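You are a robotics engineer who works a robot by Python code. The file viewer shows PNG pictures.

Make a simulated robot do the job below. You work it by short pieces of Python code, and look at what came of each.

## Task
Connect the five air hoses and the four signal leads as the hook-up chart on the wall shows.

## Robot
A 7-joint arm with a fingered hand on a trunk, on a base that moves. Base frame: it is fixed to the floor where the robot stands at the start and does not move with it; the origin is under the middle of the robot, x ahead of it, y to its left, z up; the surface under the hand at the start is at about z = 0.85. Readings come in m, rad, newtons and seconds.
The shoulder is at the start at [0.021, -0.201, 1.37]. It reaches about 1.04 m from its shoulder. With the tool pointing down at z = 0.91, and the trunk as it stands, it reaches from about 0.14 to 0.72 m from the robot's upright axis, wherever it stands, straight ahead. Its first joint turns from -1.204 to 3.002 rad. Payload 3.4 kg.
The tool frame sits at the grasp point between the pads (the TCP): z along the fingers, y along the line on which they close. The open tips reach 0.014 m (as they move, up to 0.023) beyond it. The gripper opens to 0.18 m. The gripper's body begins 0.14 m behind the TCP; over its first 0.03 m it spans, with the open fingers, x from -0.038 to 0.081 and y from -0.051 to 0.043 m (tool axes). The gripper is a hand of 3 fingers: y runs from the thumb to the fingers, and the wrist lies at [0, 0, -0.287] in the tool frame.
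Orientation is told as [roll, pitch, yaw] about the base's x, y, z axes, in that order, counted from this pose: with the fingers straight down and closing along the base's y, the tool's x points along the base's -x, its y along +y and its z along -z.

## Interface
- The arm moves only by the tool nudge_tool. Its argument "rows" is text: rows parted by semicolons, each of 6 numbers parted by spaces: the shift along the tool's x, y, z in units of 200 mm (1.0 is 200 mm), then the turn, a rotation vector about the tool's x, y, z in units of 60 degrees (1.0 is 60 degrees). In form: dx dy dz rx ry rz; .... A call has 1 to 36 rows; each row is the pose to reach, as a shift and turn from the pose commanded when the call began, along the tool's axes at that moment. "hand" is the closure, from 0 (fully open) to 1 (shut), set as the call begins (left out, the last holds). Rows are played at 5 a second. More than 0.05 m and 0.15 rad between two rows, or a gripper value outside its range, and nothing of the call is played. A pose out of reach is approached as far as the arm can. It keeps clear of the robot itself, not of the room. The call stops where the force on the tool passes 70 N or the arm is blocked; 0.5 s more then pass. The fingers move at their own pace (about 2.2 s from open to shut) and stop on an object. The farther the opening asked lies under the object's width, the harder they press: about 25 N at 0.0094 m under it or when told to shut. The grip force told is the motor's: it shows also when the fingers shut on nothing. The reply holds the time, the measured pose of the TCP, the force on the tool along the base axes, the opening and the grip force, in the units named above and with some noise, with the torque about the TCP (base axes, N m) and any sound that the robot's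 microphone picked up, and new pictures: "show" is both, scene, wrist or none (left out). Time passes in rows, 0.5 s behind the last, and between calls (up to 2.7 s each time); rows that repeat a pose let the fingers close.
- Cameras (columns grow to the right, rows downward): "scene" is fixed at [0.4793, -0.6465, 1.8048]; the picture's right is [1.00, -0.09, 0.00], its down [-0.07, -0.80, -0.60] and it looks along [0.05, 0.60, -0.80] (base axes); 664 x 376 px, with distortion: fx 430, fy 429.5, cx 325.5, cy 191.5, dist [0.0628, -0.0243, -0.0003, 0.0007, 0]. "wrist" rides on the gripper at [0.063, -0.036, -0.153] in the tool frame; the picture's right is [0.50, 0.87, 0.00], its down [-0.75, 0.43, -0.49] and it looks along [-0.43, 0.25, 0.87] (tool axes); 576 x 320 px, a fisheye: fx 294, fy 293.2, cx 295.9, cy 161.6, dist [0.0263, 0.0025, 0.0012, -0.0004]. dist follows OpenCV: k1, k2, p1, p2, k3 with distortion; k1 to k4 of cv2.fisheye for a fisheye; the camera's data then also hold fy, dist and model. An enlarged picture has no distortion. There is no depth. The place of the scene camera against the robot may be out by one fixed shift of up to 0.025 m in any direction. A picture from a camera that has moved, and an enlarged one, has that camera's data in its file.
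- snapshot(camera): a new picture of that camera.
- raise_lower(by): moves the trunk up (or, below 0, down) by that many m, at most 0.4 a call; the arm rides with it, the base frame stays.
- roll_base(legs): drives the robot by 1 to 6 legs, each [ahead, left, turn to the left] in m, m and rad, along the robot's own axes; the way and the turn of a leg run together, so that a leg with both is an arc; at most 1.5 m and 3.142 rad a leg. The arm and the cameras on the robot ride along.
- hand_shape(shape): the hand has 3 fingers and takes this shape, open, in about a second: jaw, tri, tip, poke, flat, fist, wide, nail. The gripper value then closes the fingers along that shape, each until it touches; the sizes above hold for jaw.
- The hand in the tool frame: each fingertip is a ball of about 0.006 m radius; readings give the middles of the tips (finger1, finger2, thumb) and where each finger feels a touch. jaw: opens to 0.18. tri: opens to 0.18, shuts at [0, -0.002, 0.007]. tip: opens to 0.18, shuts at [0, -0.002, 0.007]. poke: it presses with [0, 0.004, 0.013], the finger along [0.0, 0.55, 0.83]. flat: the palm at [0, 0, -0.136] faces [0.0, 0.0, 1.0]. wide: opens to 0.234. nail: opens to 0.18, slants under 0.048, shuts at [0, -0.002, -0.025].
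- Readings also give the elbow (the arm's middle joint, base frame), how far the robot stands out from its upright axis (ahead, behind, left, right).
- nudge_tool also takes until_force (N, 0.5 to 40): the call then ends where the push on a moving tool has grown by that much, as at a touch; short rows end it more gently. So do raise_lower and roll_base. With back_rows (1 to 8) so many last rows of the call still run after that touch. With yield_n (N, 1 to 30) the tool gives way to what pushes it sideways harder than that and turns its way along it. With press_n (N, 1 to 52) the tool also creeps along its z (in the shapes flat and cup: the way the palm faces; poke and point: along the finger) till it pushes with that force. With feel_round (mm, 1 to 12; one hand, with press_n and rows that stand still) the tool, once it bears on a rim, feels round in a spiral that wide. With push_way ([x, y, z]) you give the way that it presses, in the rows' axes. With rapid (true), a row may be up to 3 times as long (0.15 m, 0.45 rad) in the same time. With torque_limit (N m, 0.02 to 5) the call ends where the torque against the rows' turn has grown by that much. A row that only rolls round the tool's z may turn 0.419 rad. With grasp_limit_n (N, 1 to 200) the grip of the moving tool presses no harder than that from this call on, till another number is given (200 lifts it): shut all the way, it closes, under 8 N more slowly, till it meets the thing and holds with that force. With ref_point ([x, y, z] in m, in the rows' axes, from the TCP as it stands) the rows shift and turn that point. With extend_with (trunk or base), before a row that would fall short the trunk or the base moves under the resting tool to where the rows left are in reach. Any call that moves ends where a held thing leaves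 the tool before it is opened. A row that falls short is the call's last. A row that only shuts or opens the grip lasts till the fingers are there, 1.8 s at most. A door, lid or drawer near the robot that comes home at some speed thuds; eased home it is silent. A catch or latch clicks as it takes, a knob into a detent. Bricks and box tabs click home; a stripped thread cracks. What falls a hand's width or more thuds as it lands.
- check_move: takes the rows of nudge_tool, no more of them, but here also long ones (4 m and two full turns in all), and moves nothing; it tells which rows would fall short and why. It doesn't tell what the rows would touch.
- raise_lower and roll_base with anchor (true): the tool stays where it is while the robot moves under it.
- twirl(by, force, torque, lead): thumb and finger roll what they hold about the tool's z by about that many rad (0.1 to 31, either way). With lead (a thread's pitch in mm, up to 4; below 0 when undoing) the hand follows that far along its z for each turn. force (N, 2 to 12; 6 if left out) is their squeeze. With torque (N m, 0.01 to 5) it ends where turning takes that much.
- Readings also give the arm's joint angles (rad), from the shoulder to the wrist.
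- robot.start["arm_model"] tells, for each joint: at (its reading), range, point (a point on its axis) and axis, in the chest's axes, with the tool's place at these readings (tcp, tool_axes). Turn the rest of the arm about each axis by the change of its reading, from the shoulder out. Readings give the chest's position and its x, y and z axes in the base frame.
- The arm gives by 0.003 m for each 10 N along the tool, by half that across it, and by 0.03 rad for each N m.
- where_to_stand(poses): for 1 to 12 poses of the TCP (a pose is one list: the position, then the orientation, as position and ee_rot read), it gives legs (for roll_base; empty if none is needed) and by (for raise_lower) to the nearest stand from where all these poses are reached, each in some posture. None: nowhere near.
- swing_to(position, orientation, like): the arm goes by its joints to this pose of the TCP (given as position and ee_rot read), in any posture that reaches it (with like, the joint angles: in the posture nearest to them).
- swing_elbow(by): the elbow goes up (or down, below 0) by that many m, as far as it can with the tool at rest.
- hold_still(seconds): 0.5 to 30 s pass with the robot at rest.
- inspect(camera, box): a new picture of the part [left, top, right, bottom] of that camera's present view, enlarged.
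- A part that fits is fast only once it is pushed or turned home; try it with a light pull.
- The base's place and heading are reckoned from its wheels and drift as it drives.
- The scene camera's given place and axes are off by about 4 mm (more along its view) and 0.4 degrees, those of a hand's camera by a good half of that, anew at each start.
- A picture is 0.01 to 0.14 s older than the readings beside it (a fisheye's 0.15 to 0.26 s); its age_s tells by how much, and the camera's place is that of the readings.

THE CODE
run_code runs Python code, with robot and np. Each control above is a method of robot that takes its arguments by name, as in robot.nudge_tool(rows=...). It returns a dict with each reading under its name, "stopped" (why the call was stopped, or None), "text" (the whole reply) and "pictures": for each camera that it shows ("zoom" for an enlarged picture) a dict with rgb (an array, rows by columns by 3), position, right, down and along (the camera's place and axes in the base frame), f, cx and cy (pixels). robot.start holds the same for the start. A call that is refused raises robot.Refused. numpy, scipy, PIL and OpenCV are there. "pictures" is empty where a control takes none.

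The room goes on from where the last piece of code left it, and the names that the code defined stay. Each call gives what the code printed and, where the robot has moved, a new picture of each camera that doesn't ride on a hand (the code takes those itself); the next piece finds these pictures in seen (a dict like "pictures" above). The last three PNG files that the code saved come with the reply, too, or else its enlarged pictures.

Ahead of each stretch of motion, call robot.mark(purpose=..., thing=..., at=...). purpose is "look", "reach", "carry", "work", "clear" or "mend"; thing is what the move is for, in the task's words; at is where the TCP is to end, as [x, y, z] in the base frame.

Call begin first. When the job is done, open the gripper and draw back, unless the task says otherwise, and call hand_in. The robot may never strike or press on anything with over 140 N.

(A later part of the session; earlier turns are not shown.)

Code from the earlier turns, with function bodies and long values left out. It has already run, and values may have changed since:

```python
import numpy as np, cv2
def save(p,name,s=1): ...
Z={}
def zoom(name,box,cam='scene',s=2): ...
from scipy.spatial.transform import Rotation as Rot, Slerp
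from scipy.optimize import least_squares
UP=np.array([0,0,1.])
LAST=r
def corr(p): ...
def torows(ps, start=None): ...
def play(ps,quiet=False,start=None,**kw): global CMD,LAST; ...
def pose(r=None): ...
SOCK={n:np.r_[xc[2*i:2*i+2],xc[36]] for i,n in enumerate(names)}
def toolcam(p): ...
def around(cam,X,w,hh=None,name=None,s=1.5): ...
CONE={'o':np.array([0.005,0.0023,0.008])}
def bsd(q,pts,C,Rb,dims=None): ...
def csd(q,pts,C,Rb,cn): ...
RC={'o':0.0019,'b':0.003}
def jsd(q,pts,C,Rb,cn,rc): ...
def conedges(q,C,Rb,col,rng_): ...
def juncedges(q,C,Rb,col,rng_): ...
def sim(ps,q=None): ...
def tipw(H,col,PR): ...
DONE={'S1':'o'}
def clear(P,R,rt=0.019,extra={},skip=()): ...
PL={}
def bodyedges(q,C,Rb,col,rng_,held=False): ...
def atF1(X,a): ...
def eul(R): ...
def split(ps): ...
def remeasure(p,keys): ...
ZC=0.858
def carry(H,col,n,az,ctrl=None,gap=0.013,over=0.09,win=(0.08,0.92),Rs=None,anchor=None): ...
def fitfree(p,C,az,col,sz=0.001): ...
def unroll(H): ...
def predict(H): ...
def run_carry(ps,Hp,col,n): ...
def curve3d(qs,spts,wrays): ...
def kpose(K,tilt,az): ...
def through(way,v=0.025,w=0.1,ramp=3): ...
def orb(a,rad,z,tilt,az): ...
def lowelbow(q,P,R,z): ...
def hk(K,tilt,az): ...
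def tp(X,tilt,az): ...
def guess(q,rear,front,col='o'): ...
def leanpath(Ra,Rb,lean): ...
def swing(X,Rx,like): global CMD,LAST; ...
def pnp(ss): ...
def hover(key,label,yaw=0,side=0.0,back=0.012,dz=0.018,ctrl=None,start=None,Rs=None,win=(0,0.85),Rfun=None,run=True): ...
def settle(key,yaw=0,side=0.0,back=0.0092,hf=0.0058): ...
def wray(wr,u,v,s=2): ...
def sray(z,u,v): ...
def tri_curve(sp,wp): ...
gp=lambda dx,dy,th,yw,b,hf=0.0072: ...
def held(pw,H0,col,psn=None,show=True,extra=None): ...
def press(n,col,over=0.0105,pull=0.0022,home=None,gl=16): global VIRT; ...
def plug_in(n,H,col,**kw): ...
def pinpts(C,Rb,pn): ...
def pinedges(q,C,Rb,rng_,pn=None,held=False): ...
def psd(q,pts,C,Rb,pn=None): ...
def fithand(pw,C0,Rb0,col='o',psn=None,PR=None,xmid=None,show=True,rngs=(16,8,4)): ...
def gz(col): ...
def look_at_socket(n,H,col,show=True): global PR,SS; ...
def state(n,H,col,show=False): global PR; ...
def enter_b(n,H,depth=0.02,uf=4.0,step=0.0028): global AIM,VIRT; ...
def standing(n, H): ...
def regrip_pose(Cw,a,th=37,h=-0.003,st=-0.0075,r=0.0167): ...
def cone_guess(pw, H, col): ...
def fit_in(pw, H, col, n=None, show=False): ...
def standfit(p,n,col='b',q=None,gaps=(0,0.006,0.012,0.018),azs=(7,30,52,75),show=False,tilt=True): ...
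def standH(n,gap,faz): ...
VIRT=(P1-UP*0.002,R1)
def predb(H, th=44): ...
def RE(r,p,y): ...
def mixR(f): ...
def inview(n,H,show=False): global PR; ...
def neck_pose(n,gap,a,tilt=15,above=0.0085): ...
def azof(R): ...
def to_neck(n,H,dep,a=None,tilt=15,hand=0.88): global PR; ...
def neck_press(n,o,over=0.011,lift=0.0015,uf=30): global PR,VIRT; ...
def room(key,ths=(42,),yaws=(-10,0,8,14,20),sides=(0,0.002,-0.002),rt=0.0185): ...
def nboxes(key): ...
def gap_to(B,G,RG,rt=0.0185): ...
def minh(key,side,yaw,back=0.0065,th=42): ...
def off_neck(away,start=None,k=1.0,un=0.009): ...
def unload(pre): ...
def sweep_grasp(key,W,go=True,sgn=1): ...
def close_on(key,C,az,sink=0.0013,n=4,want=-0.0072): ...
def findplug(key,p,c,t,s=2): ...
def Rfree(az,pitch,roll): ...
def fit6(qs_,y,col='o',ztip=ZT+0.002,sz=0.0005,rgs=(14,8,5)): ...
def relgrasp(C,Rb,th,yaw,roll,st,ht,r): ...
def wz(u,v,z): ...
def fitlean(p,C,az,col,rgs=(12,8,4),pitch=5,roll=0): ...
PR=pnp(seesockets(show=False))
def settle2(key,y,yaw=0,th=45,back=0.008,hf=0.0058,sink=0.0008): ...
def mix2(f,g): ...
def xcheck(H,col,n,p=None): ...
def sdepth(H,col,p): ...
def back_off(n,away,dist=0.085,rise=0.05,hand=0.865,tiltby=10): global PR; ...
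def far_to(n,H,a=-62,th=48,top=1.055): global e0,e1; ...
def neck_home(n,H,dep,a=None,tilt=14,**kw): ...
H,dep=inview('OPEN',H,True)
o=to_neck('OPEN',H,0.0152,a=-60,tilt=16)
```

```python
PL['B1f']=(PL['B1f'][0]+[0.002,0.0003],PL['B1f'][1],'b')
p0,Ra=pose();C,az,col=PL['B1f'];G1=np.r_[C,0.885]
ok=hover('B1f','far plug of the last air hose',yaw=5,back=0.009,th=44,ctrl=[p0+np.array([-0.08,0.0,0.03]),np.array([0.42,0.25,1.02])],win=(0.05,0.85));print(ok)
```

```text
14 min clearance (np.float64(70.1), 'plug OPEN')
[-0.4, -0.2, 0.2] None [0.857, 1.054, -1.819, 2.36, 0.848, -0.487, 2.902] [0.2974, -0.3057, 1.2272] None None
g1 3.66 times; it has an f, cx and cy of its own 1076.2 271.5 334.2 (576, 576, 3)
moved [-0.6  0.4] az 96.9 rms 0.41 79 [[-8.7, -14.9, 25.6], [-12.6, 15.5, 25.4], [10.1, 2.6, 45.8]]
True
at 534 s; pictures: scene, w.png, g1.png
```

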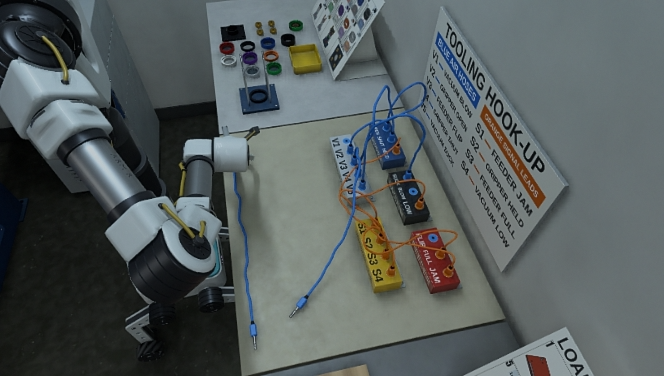

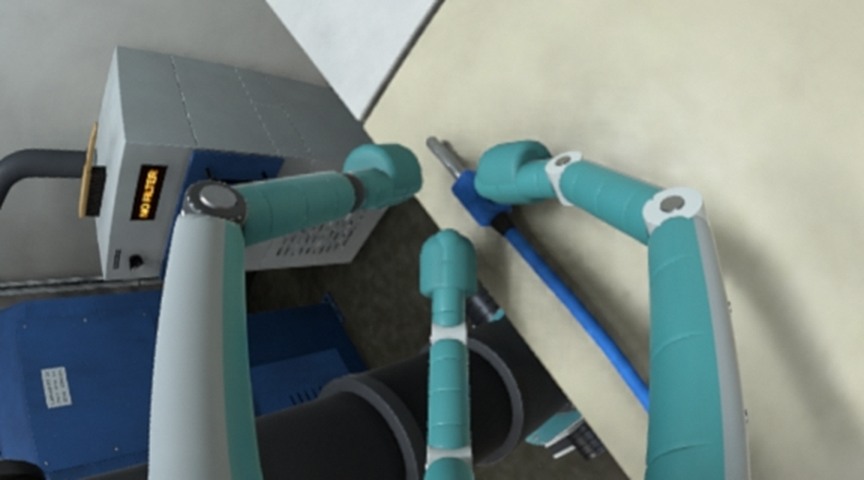

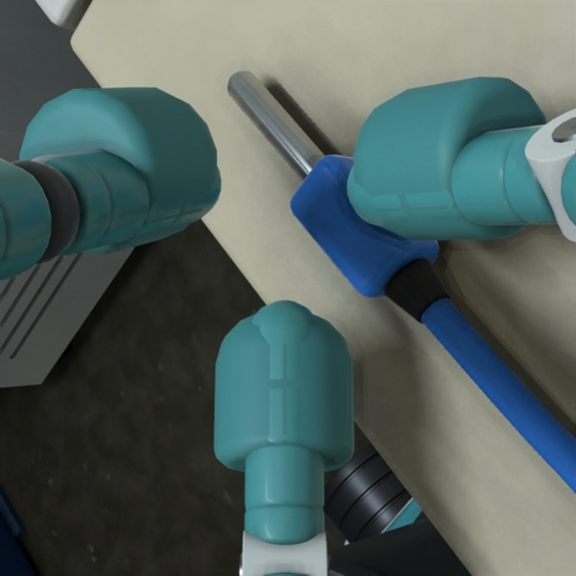

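```python
H=settle('B1f',yaw=6,back=0.008,hf=0.0056,th=44);print(LAST['joint angles'])
```

```text
g1 4.27 times; it has an f, cx and cy of its own 1255.4 269.0 340.8 (576, 576, 3)
flank [[-3.9, -14.5, 6.5], [-7.4, 16.3, 7.1], [13.0, 2.4, 25.9]] az 97.0 0.63 131 [[0.0131, 0.0111, 0.0133], [-0.0142, 0.0117, 0.0149], None] [-0.1, -0.8, 3.2]
grip 6.9 0.0111 [-0.2, 1.1, 2.1] [[0.011, 0.0048, 0.0062], [-0.0097, 0.0038, 0.0074], [0.0002, -0.0088, 0.0059]] [[0.0078, 0.0047, 0.0073], [-0.0059, 0.0046, 0.0069], [0.0001, -0.0061, 0.0093]]
g2 5.28 times; it has an f, cx and cy of its own 1553.3 306.5 476.9 (576, 576, 3)
C [ 2.1  0.6 10.4] th 43.8 yaw 5.6 roll 0.6 tip [  6.3 -29.   41.3] rms 0.40 58 47 30 152
depth votes [2.2 2.3 2. ] -> 2.1 C [ 1.3  1.2 12.3] tips [[-5.9, -10.3, 1.8], [-6.4, 10.5, 1.5], [2.2, 1.5, 11.7]]
[0.785, 1.035, -1.772, 2.311, 0.862, -0.482, 2.841]
at 537 s; pictures: scene, g1.png, g2.png, ov.png
```

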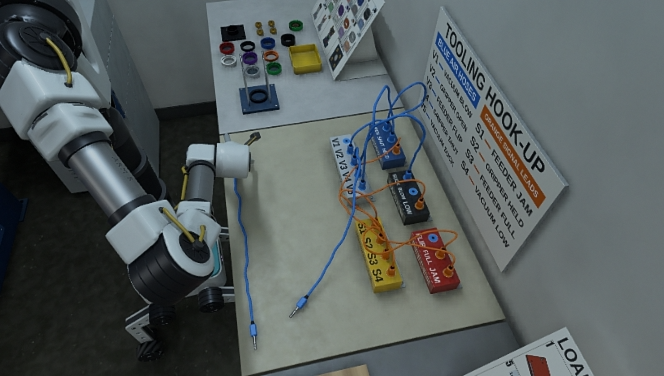

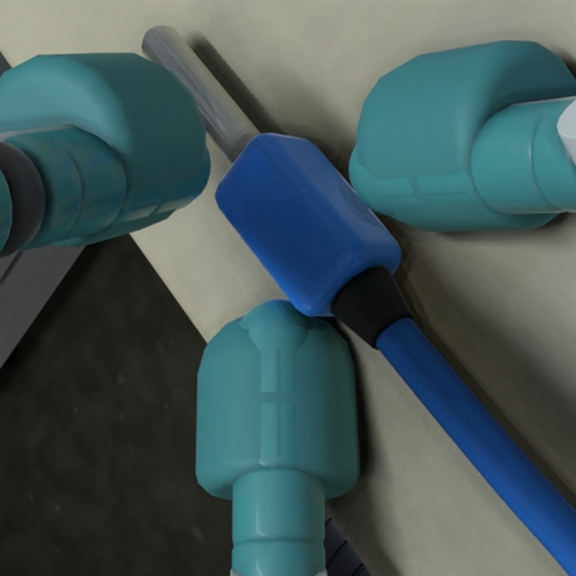

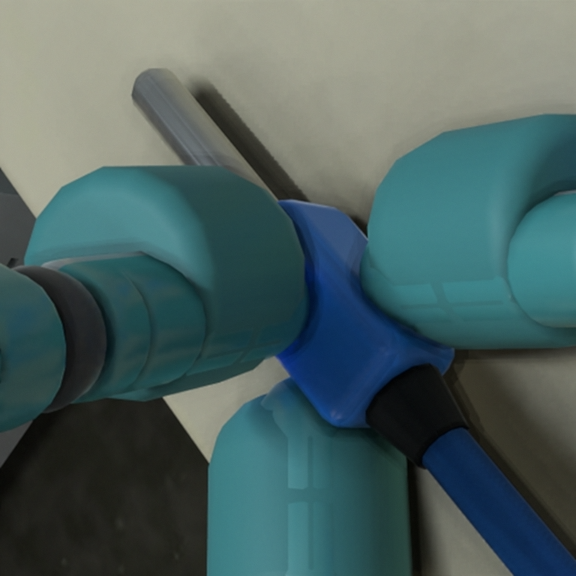

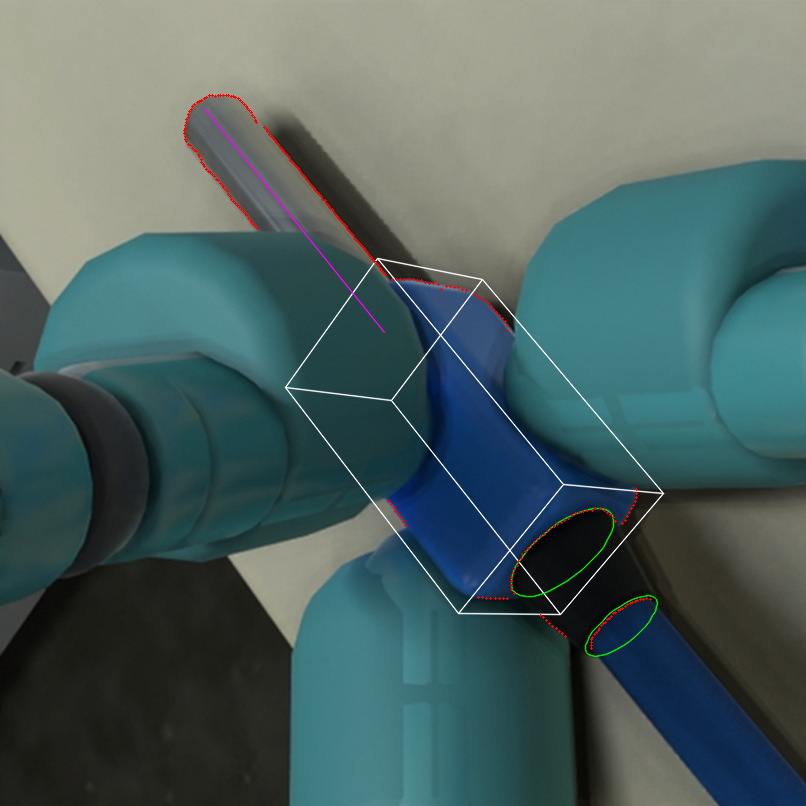

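```python
H=far_to('V1',H,a=-60,th=47,top=1.04)
```

```text
[ -45.9727    0.1153 -167.2877] [  47.       -5.6443 -150.    ] [0.6373 0.2345 0.9584]
19 every row is in reach
 [ 1.47 -0.11 -2.13  1.25  1.3  -1.77  2.61  0.    0.44  0.11  1.32] -0.4876940660845933 2.7954734568084287 (np.float64(37.9), 'plug V2')
time: 541.7 | position: [0.6381, 0.2353, 0.9572] | ee_rot: [0.817, -0.105, -2.616] | force: [-0.5, 0.0, -0.4] | torque: [0.02, 0.05, 0.03] | width: 0.01 | gripper_force: 6.9 | fingertips: [[0.0112, 0.0065, 0.0069], [-0.0103, 0.0051, 0.0073], [-0.0001, -0.0063, 0.0062]] | touch: [[0.0082, 0.0057, 0.0069], [-0.0057, 0.0045, 0.0073], [0.0002, -0.0037, 0.0098]] | joint angles: [1.484, -0.122, -2.152, 1.253, 1.333, -1.763, 2.615] | joints allow a turn about the tool's z of: [0.349, -5.585]
  n 19 err [-0.8011 -0.0636 -0.1908] [-0.0489  0.3166  0.0877] stopped None
g2 5.28 times; it has an f, cx and cy of its own 1553.3 306.5 476.9 (576, 576, 3)
pnp [-0.5  1.2  3.  -0.1  3.9 -0.3] rms 0.84 ['V1', 'V2', 'HELD', 'SUCK'] dP [-0.6 -3.2 -0.2]
C [ 2.7  1.3 11.6] th 51.2 yaw 6.6 roll 3.5 tip [  7.7 -32.   38.3] rms 0.51 19 71 27 159
depth votes [2.2 4.7 3.1] -> 3.3 C [ 1.6  2.3 14.5] tips [[-6.9, -10.3, 3.9], [-8.0, 11.2, 3.1], [1.3, 2.6, 11.7]]
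tip-V1 [-2.1 -0.9 14.8] dir [-0.027  0.069 -0.997]
at 542 s; pictures: scene, ov.png, h2.png, ov2.png
```

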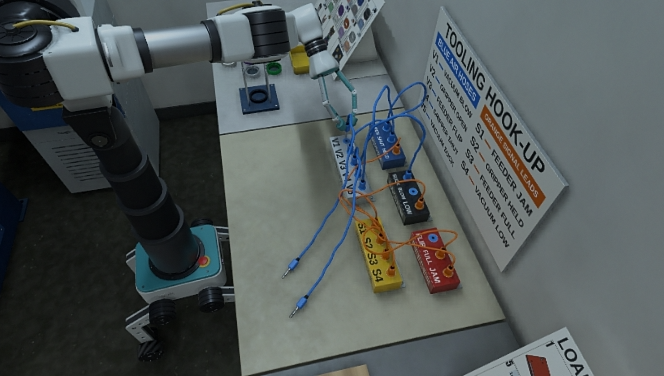

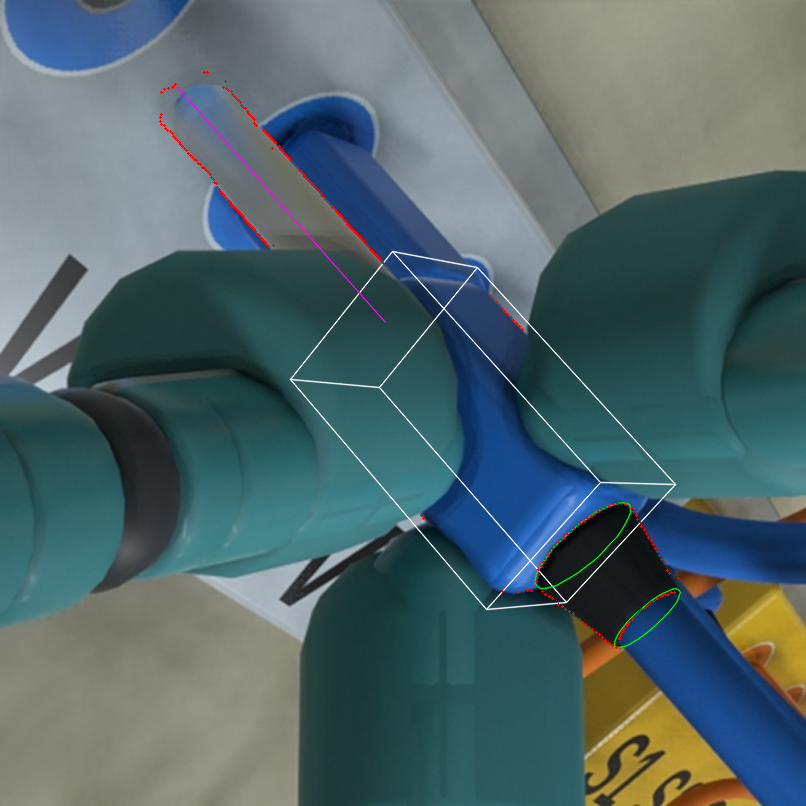

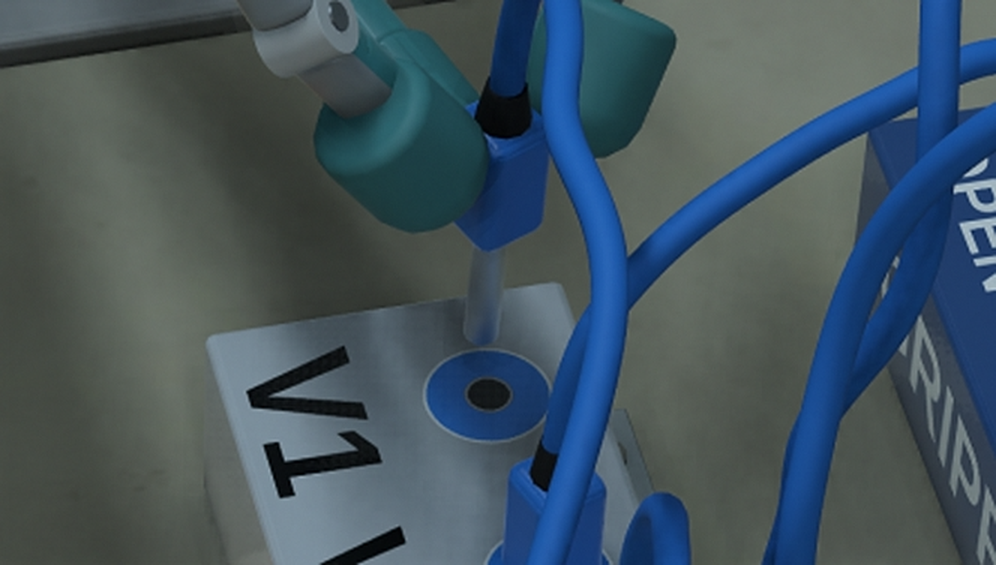

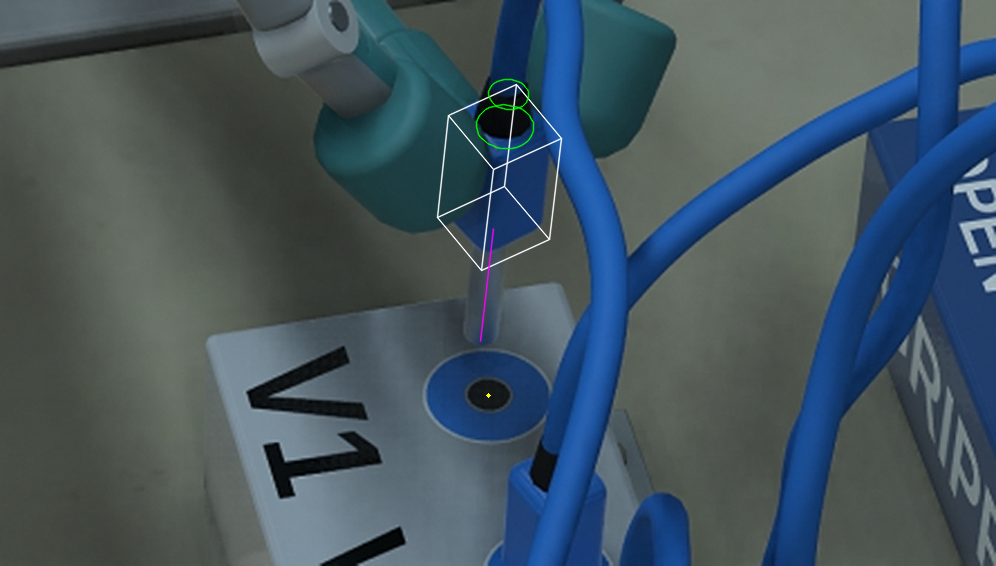

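```python
def joint(H,n,pw=None,ps_=None,col='b'):
    qw=toolcam(pw or Z['g2']);q=corr(ps_ or Z['h2']);qs_=dict(q);qs_['position']=PR[1].T@(q['position']-PR[0])
    for k in('right','down','along'): qs_[k]=PR[1].T@q[k]
    C,Rb=H[0].copy(),H[1].copy()
    for rg in (8,4):
        E=[(c,bodyedges(c,C,Rb,col,rg,c is qw),conedges(c,C,Rb,col,rg),juncedges(c,C,Rb,col,rg),pinedges(c,C,Rb,rg)) for c in (qw,qs_)]
        def res(x):
            R_=Rot.from_rotvec(x[3:6]*30).as_matrix()@Rb;dr=Rot.from_matrix(H[1].T@R_).as_rotvec();out=[]
            for (c,bp,cp,jp,pp),w in zip(E,(2.0,0.8)):
                X=x[:3]+(x[6]*c['right']+x[7]*c['down'] if c is qs_ else 0)
                out+=[bsd(c,bp,X,R_)/w,csd(c,cp,X,R_,CONE[col])/w,jsd(c,jp,X,R_,CONE[col],RC[col])/w,psd(c,pp,X,R_)/w]
            return np.concatenate(out+[np.repeat(x[6:]/0.0004,6),np.repeat((x[:3]-H[0])/0.002,3),np.full(9,dr[0]/0.06)])
        s=least_squares(res,np.r_[C,0,0,0,0,0],x_scale=0.001,loss='soft_l1');C=s.x[:3];Rb=Rot.from_rotvec(s.x[3:6]*30).as_matrix()@Rb
    t,d=tipw((C,Rb),col,PR);print('joint: dC',((C-H[0])*1000).round(1),'shift',(s.x[6:]*1000).round(1),'tip-'+n,((t-SOCK[n])*1000).round(1),'dir',d.round(3),'rms %.2f'%np.std(s.fun),[[len(e) for e in x[1:]] for x in E]);return C,Rb
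H0_=H;H=joint(H,'V1');xcheck(H,'b','V1',Z['h2'])
if np.linalg.norm(tipw(H,'b',PR)[0]-tipw(H0_,'b',PR)[0])<0.0025:
    r=enter_b('V1',H,depth=0.017,uf=4.0)
    H,dep=inview('V1',H,True);p=around('scene',SOCK['V1']+UP*0.03,70,name='h2',s=1.5);o=standfit(p,'V1',gaps=(0.03-dep,),azs=(10,28,45))
```

```text
joint: dC [ 0.5 -0.2 -1.3] shift [0. 0.] tip-V1 [-2.1 -0.7 15.4] dir [-0.024  0.047 -0.999] rms 0.58 [[22, 70, 26, 152], [37, 30, 14, 54]]
enter: force [-0.5, 0.4, -1.0] heard None stopped stopped in row 10: the force on the tool changed by as much as was asked; the commanded pose now lies on the row's line, as far along as the tool got [[0.0113, 0.0066, 0.0067], [-0.0103, 0.0051, 0.0073], [-0.0001, -0.0063, 0.0062]]
pnp [-1.8  1.9  2.7 -0.6  3.1  2.1] rms 0.51 ['V1', 'SHUT', 'HELD', 'V5', 'SUCK'] dP [-2.3 -2.8 -0.1]
g2 5.07 times; it has an f, cx and cy of its own 1490.5 266.1 403.0 (576, 576, 3)
depth 14.0 body off [ 0.1 -0.5] dir [-0.004  0.013 -1.   ] tips [[-6.3, -10.3, 2.9], [-7.1, 11.3, 2.9], [2.1, 2.2, 11.1]] rms 0.29 35 70 26
V1 gap under plug mm 16.9 xy [-0. -0.] face az 25.7 edge pts 60
at 545 s; pictures: scene, g2.png, ov.png, h2.png
```

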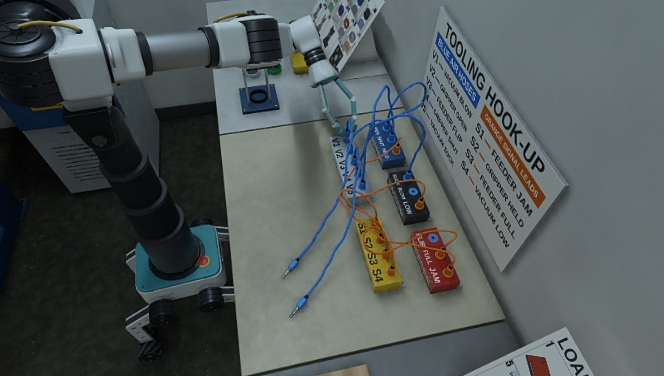

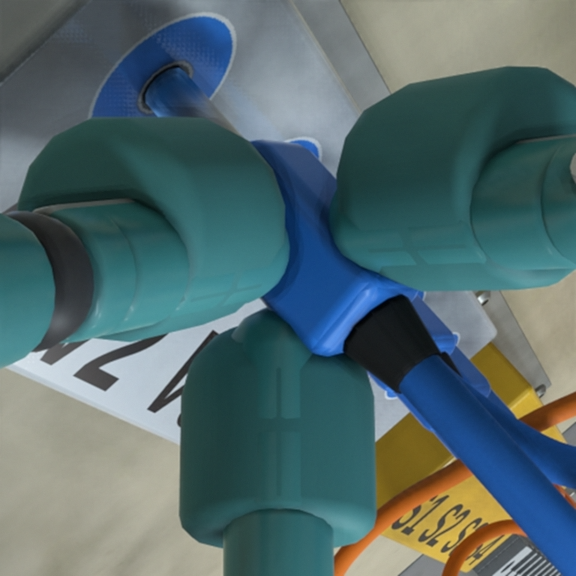

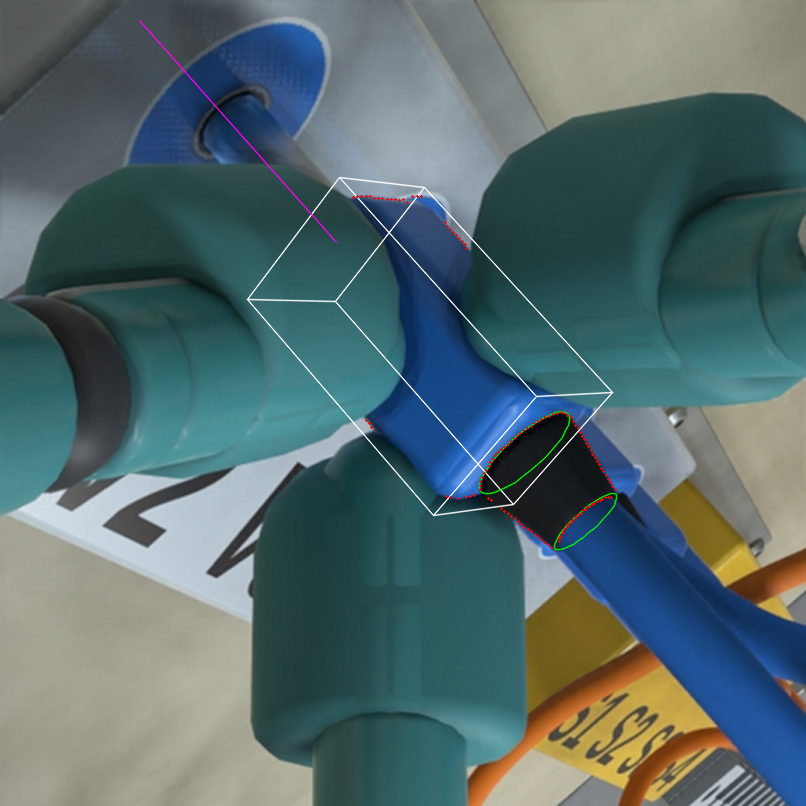

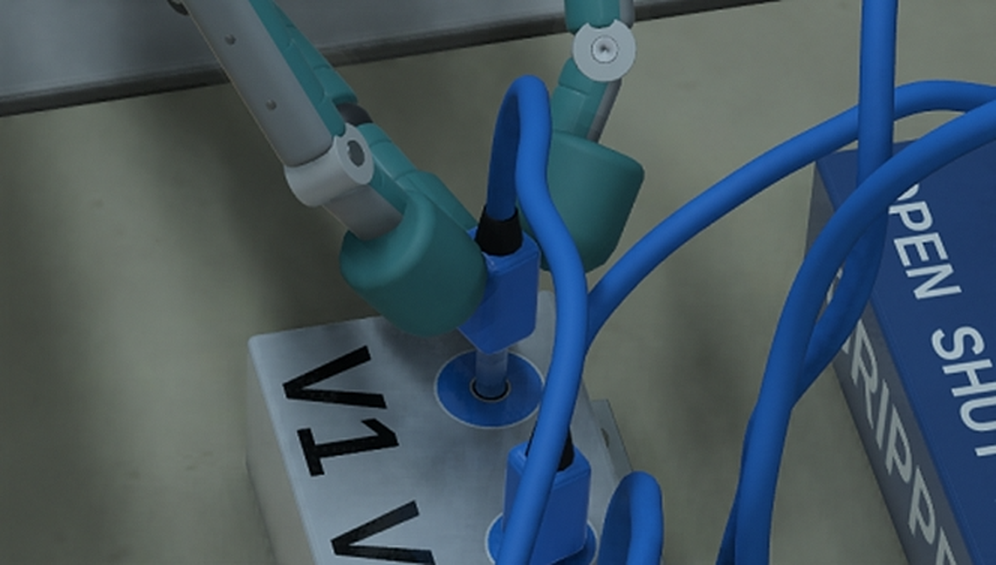

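```python
o=neck_home('V1',H,0.0134,a=-62,tilt=14)
zoom('z1',[260,200,380,330],'scene',2)
```

```text
10 every row is in reach
 [ 1.52  0.3  -1.91  1.55  1.38 -1.41  2.56  0.    0.47 -0.03  1.35] (np.float64(9.5), 'V')
[-0.1, 0.0, 0.3] 0.0218 None None
pnp [ 0.3  3.   0.5 -1.   1.9  1.8] rms 1.29 ['V3', 'SHUT', 'HELD'] dP [-1.2 -2.6  1.6]
g2 4.64 times; it has an f, cx and cy of its own 1362.8 267.7 369.1 (576, 576, 3)
depth 12.2 body off [ 0.4 -1. ] dir [-0.013  0.029 -0.999] tips [[-25.0, -14.5, -6.2], [-25.0, 14.6, -6.1], [-17.6, 0.1, 18.3]] rms 0.31 79 58 28
still to go [ 0.4 -0.6 -0.8]
force [-2.7, 1.2, 20.6] heard snap stopped None grip 11.2 [[0.0067, 0.0053, 0.0082], [-0.0083, 0.0071, 0.008], [0.0002, -0.0041, 0.0062]]
pnp [-1.   2.2  1.3 -1.2  4.9 -2.5] rms 0.57 ['V3', 'SHUT', 'HELD', 'SUCK', 'BLOW', 'LOW'] dP [-1.6 -2.2  0.3]
tips over the block, mm 32.3
g2 5.61 times; it has an f, cx and cy of its own 1650.8 263.9 384.8 (576, 576, 3)
V1 home
z1 2.91 times; it has an f, cx and cy of its own 1252.4 347.9 -24.8 (377, 664, 3)
at 553 s; pictures: scene, g2.png, h2.png, z1.png
```

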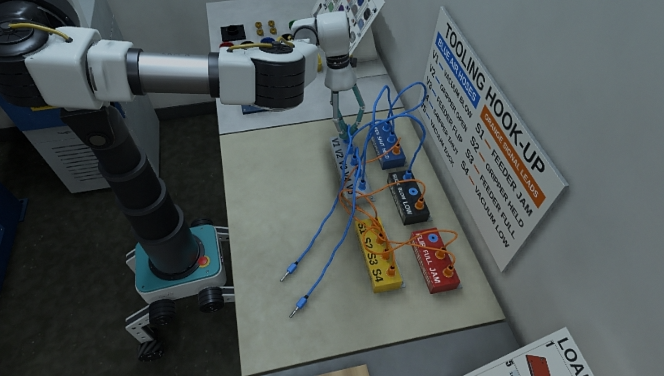

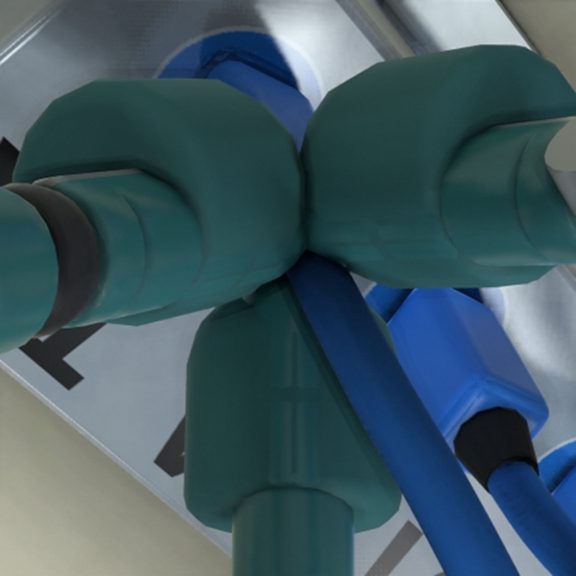

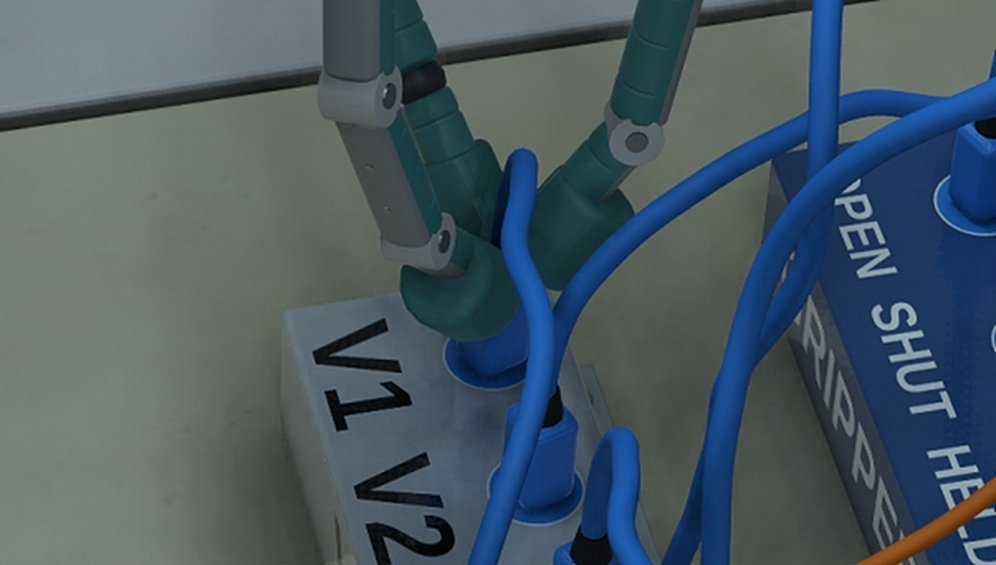

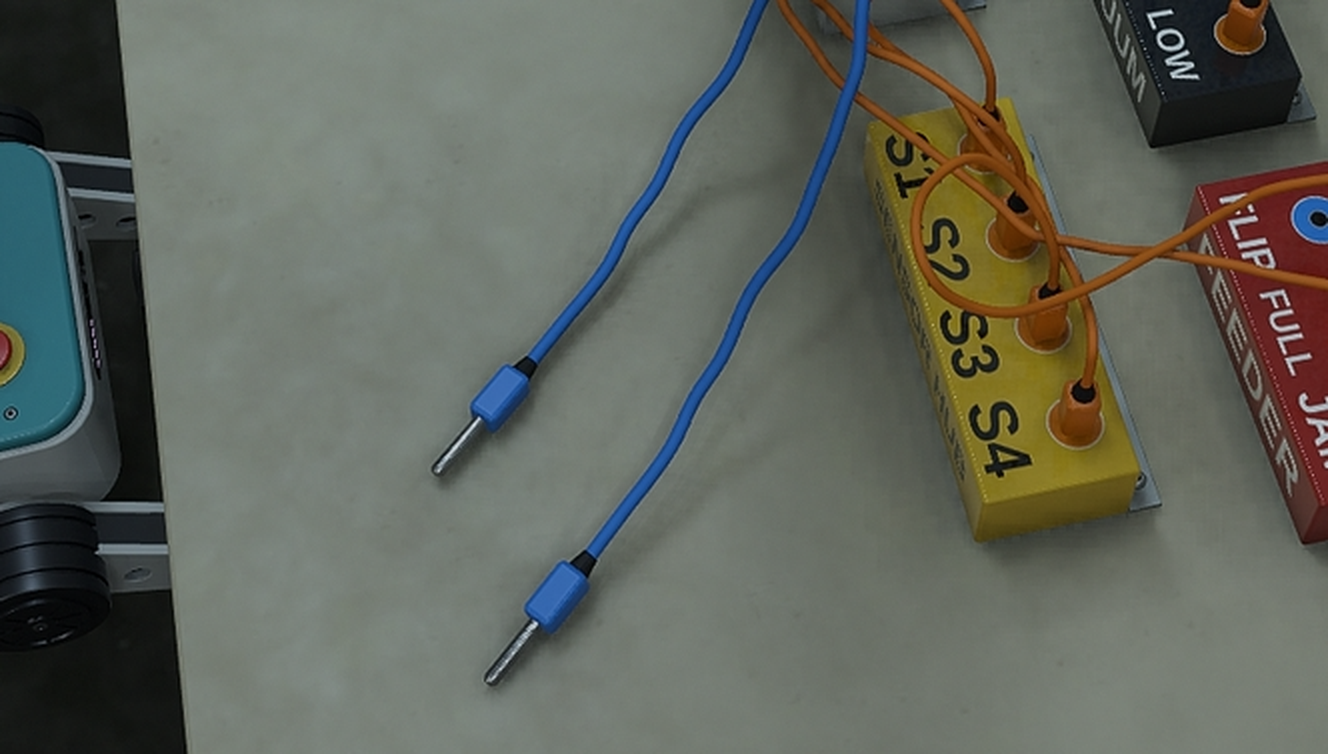

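```python
findplug('B1n',Z['z1'],(500,398),(437,468));findplug('B3n',Z['z1'],(557,597),(491,678))
p=around('scene',np.r_[PL['B1n'][0],ZC],60,name='z2',s=1.5);y=fitlean(p,*PL['B1n'][:2],'b')
pre=unload(off_neck(125,k=1.2))[:4];p1=pre[-1][0];C,az,col=PL['B1n'];G1=np.r_[C,0.885]
ok=hover('B1n','free plug of the V1 air hose',yaw=5,back=0.009,th=47,dz=0.02,pre=pre,start=VIRT,ctrl=[p1+np.array([-0.05,0.05,0.08]),np.array([0.44,0.18,1.08]),G1+np.array([-0.02,0.03,0.16])],win=(0.12,0.88));print(ok)
y=fitlean(Z['g1'],*PL['B1n'][:2],'b',pitch=3)
```

```text
B1n [ 0.4619 -0.154 ] -132.0 0.22 93 moved [-0.   0.4]
B3n [ 0.4802 -0.2438] -132.6 1.34 99 moved [0.1 0.4]
lean fit [ 0.4621 -0.1553  0.8608] [-138.5   17.1   -2. ] rms 0.60 84 20 12
26 min clearance (np.float64(47.9), 'plug V1')
[-0.5, -0.4, -0.2] None [1.389, 0.817, -2.049, 1.791, 1.503, -1.735, 0.293] [0.4019, -0.2261, 1.3074] None None
g1 3.66 times; it has an f, cx and cy of its own 1076.2 271.5 334.2 (576, 576, 3)
moved [1.1 0.4] az -131.8 rms 0.68 90 [[-8.9, -18.0, 25.2], [-10.1, 14.2, 24.9], [11.4, -0.4, 43.2]]
True
lean fit [ 0.4631 -0.1534  0.8581] [-131.5    1.4    1.2] rms 0.23 89 34 18
at 558 s; pictures: scene, w.png, g1.png, ov.png
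```

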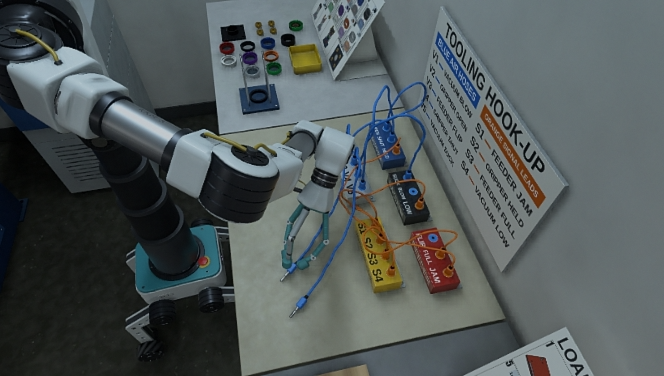

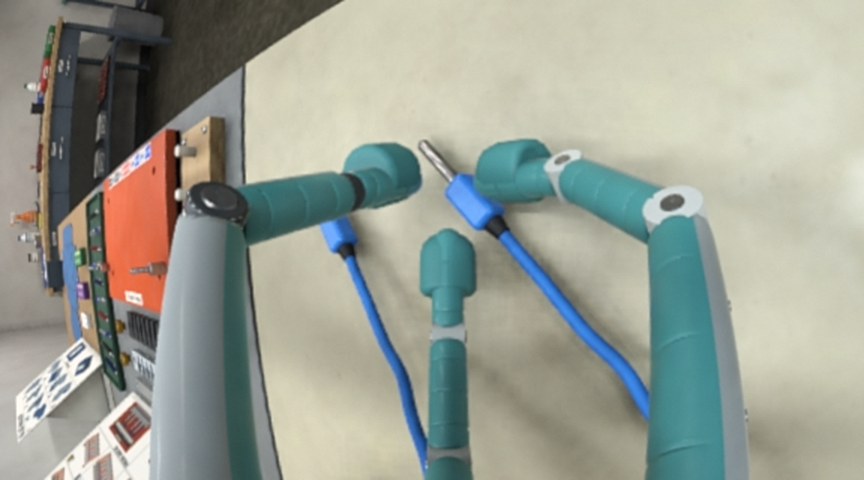

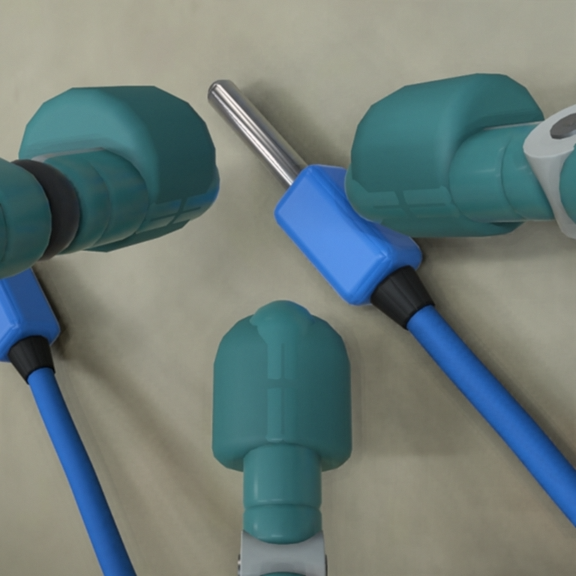

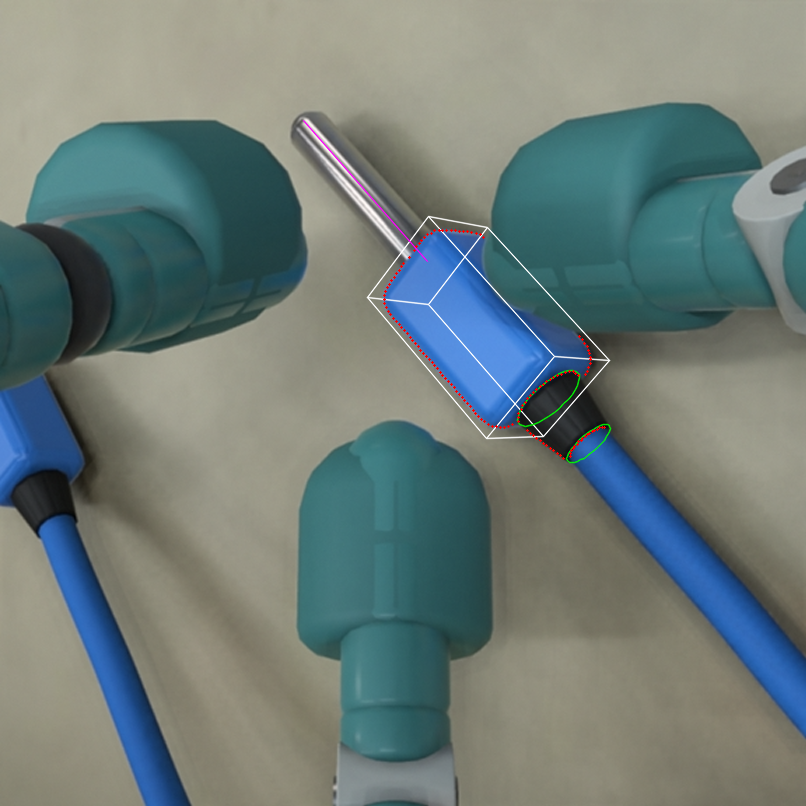

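```python
H=settle2('B1n',y,yaw=2,th=45,back=0.008,hf=0.0056,sink=0.0022)
zoom('z1',[340,75,470,235],'scene',2)
```

```text
g1 4.27 times; it has an f, cx and cy of its own 1255.4 269.0 340.8 (576, 576, 3)
lean fit [ 0.4627 -0.1528  0.8581] [-131.5    1.5    2.4] rms 0.30 145 30 23
[[-7.8, -16.0, 6.5], [-7.4, 16.2, 5.9], [12.8, 0.7, 25.0]] [None, [-0.0141, 0.0121, 0.0139], None] [-0.6, 1.2, 0.5]
grip 7.0 0.0103 [-0.5, -1.0, 3.5] [[0.0117, 0.0052, 0.007], [-0.0108, 0.0052, 0.007], [0.0004, -0.0088, 0.006]] [[0.008, 0.0048, 0.007], [-0.0076, 0.0049, 0.0071], [0.0002, -0.0064, 0.0104]]
g2 5.28 times; it has an f, cx and cy of its own 1553.3 306.5 476.9 (576, 576, 3)
C [ 1.1 -0.5 12.6] th 45.0 yaw 0.7 roll 2.4 tip [  1.6 -30.9  43. ] rms 0.46 42 53 29 115
depth votes [2.2 1.7 1.2] -> 1.5 C [ 0.6 -0.1 14. ] tips [[-8.5, -11.2, 1.7], [-8.8, 11.3, 0.7], [0.5, 0.7, 11.8]]
z1 2.36 times; it has an f, cx and cy of its own 1014.9 145.7 273.9 (377, 664, 3)
at 561 s; pictures: scene, g2.png, ov.png, z1.png
```

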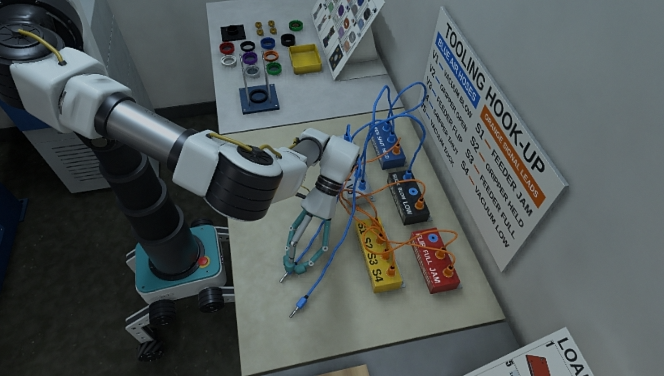

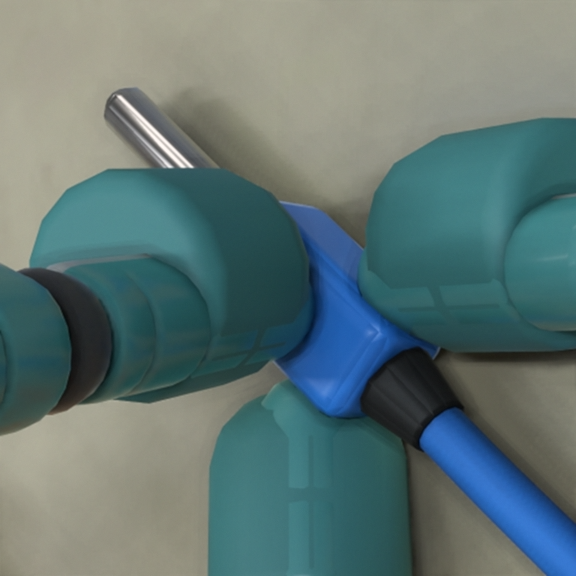

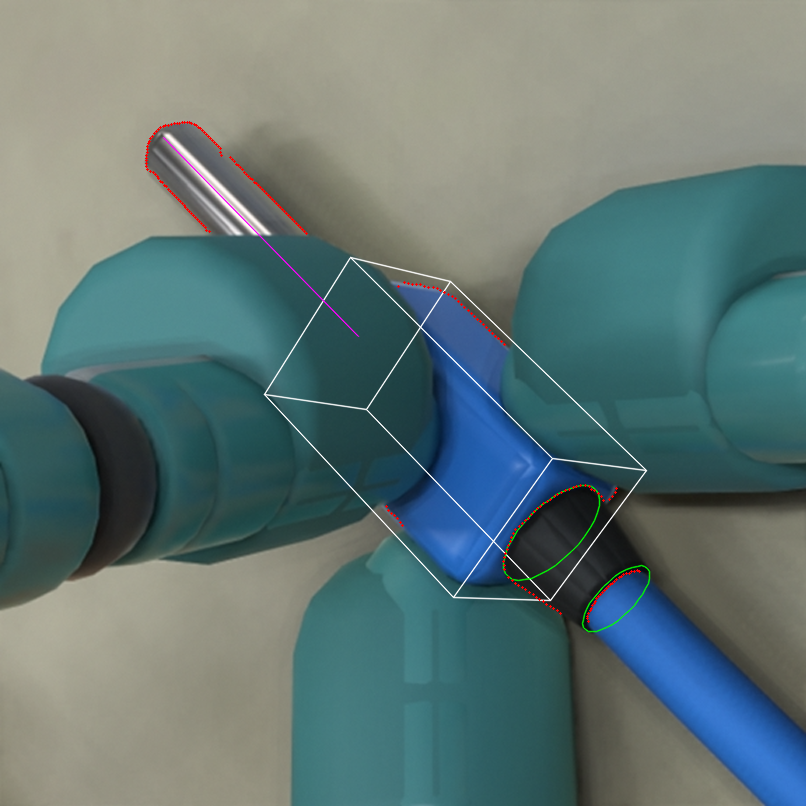

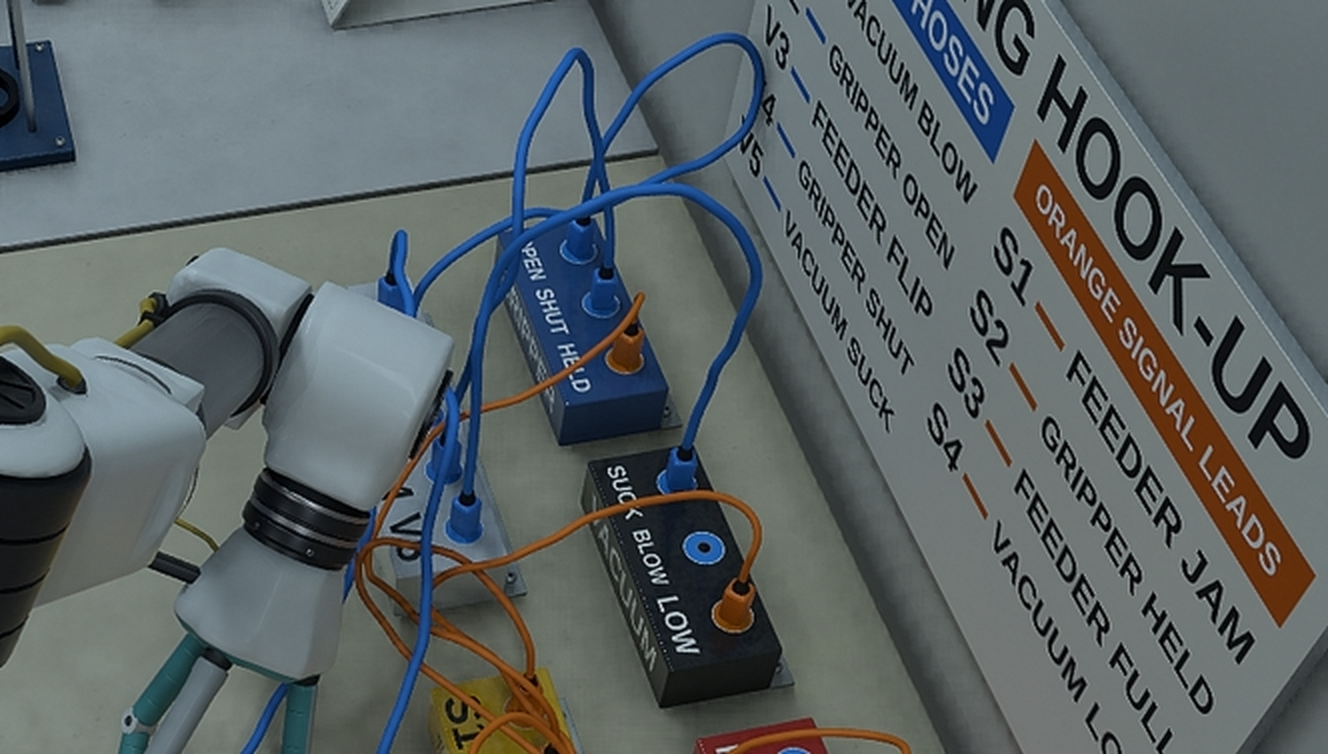

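```python
p0,Ra=pose();e0=np.degrees(eul(Ra));e1=np.array([14.,0,25-90]);print(e0)
way=[(p0,Ra),(p0+np.array([0.002,0.014,0.035]),mix2(0.03,0.01)),(np.array([0.48,-0.095,1.0]),mix2(0.3,0.3)),(np.array([0.53,-0.06,1.09]),mix2(0.7,0.75)),(np.array([0.60,-0.05,1.125]),mix2(1,1))]
ps=through(way,v=0.036,w=0.13);t=robot.check_move(rows=torows(ps)[0])['text'];s_=sim(ps);print(len(ps),t[:22],s_[-1].round(2),s_[:,5].max(),min(clear(*x,0.011) for x in ps))
if 'every row' in t and s_[:,5].max()<-0.25:
    robot.mark(purpose='carry',thing='air hose plug to BLOW',at=(SOCK['BLOW']+[-0.008,0,0.035]).round(4).tolist())
    r=play(ps,show='wrist');gz('b');H=held(Z['g2'],H,'b',show=False);save(r['pictures']['wrist'],'w.png',2);zoom('z1',[310,50,470,260],'scene',2)
```

```text
[-45.0077   0.232  -39.4676]
13 every row is in reach
 [ 1.72  1.28 -1.68  2.2   1.47 -1.38  0.67  0.    0.29 -0.35  1.39] -1.3758382308221775 (np.float64(76.7), 'S')
time: 564.3 | position: [0.6003, -0.0496, 1.1255] | ee_rot: [0.25, 0.004, -1.142] | force: [0.1, 0.6, -0.1] | torque: [0.0, 0.03, 0.0] | width: 0.0099 | gripper_force: 6.6 | fingertips: [[0.0109, 0.0061, 0.0068], [-0.0101, 0.0062, 0.0079], [-0.0003, -0.0065, 0.0058]] | touch: [[0.0084, 0.0057, 0.0068], [-0.0058, 0.0064, 0.0077], [-0.0008, -0.0035, 0.0085]] | joint angles: [1.761, 1.271, -1.712, 2.215, 1.477, -1.377, 0.702] | joints allow a turn about the tool's z of: [2.269, -3.665]
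  n 13 err [ 0.8497 -0.3679  0.7331] [ 0.2673 -0.1249 -0.4117] stopped None
g2 5.28 times; it has an f, cx and cy of its own 1553.3 306.5 476.9 (576, 576, 3)
C [ 1.7  1.1 11.9] th 38.2 yaw 0.1 roll 3.1 tip [  1.8 -25.5  45.7] rms 0.50 41 69 15 108
depth votes [2.2 3.9 2.5] -> 2.7 C [ 0.7  1.9 14.3] tips [[-8.5, -10.1, 1.9], [-7.8, 10.8, -0.0], [-1.5, 1.7, 11.8]]
z1 1.80 times; it has an f, cx and cy of its own 774.4 216.7 253.3 (377, 664, 3)
at 564 s; pictures: scene, g2.png, w.png, z1.png
```

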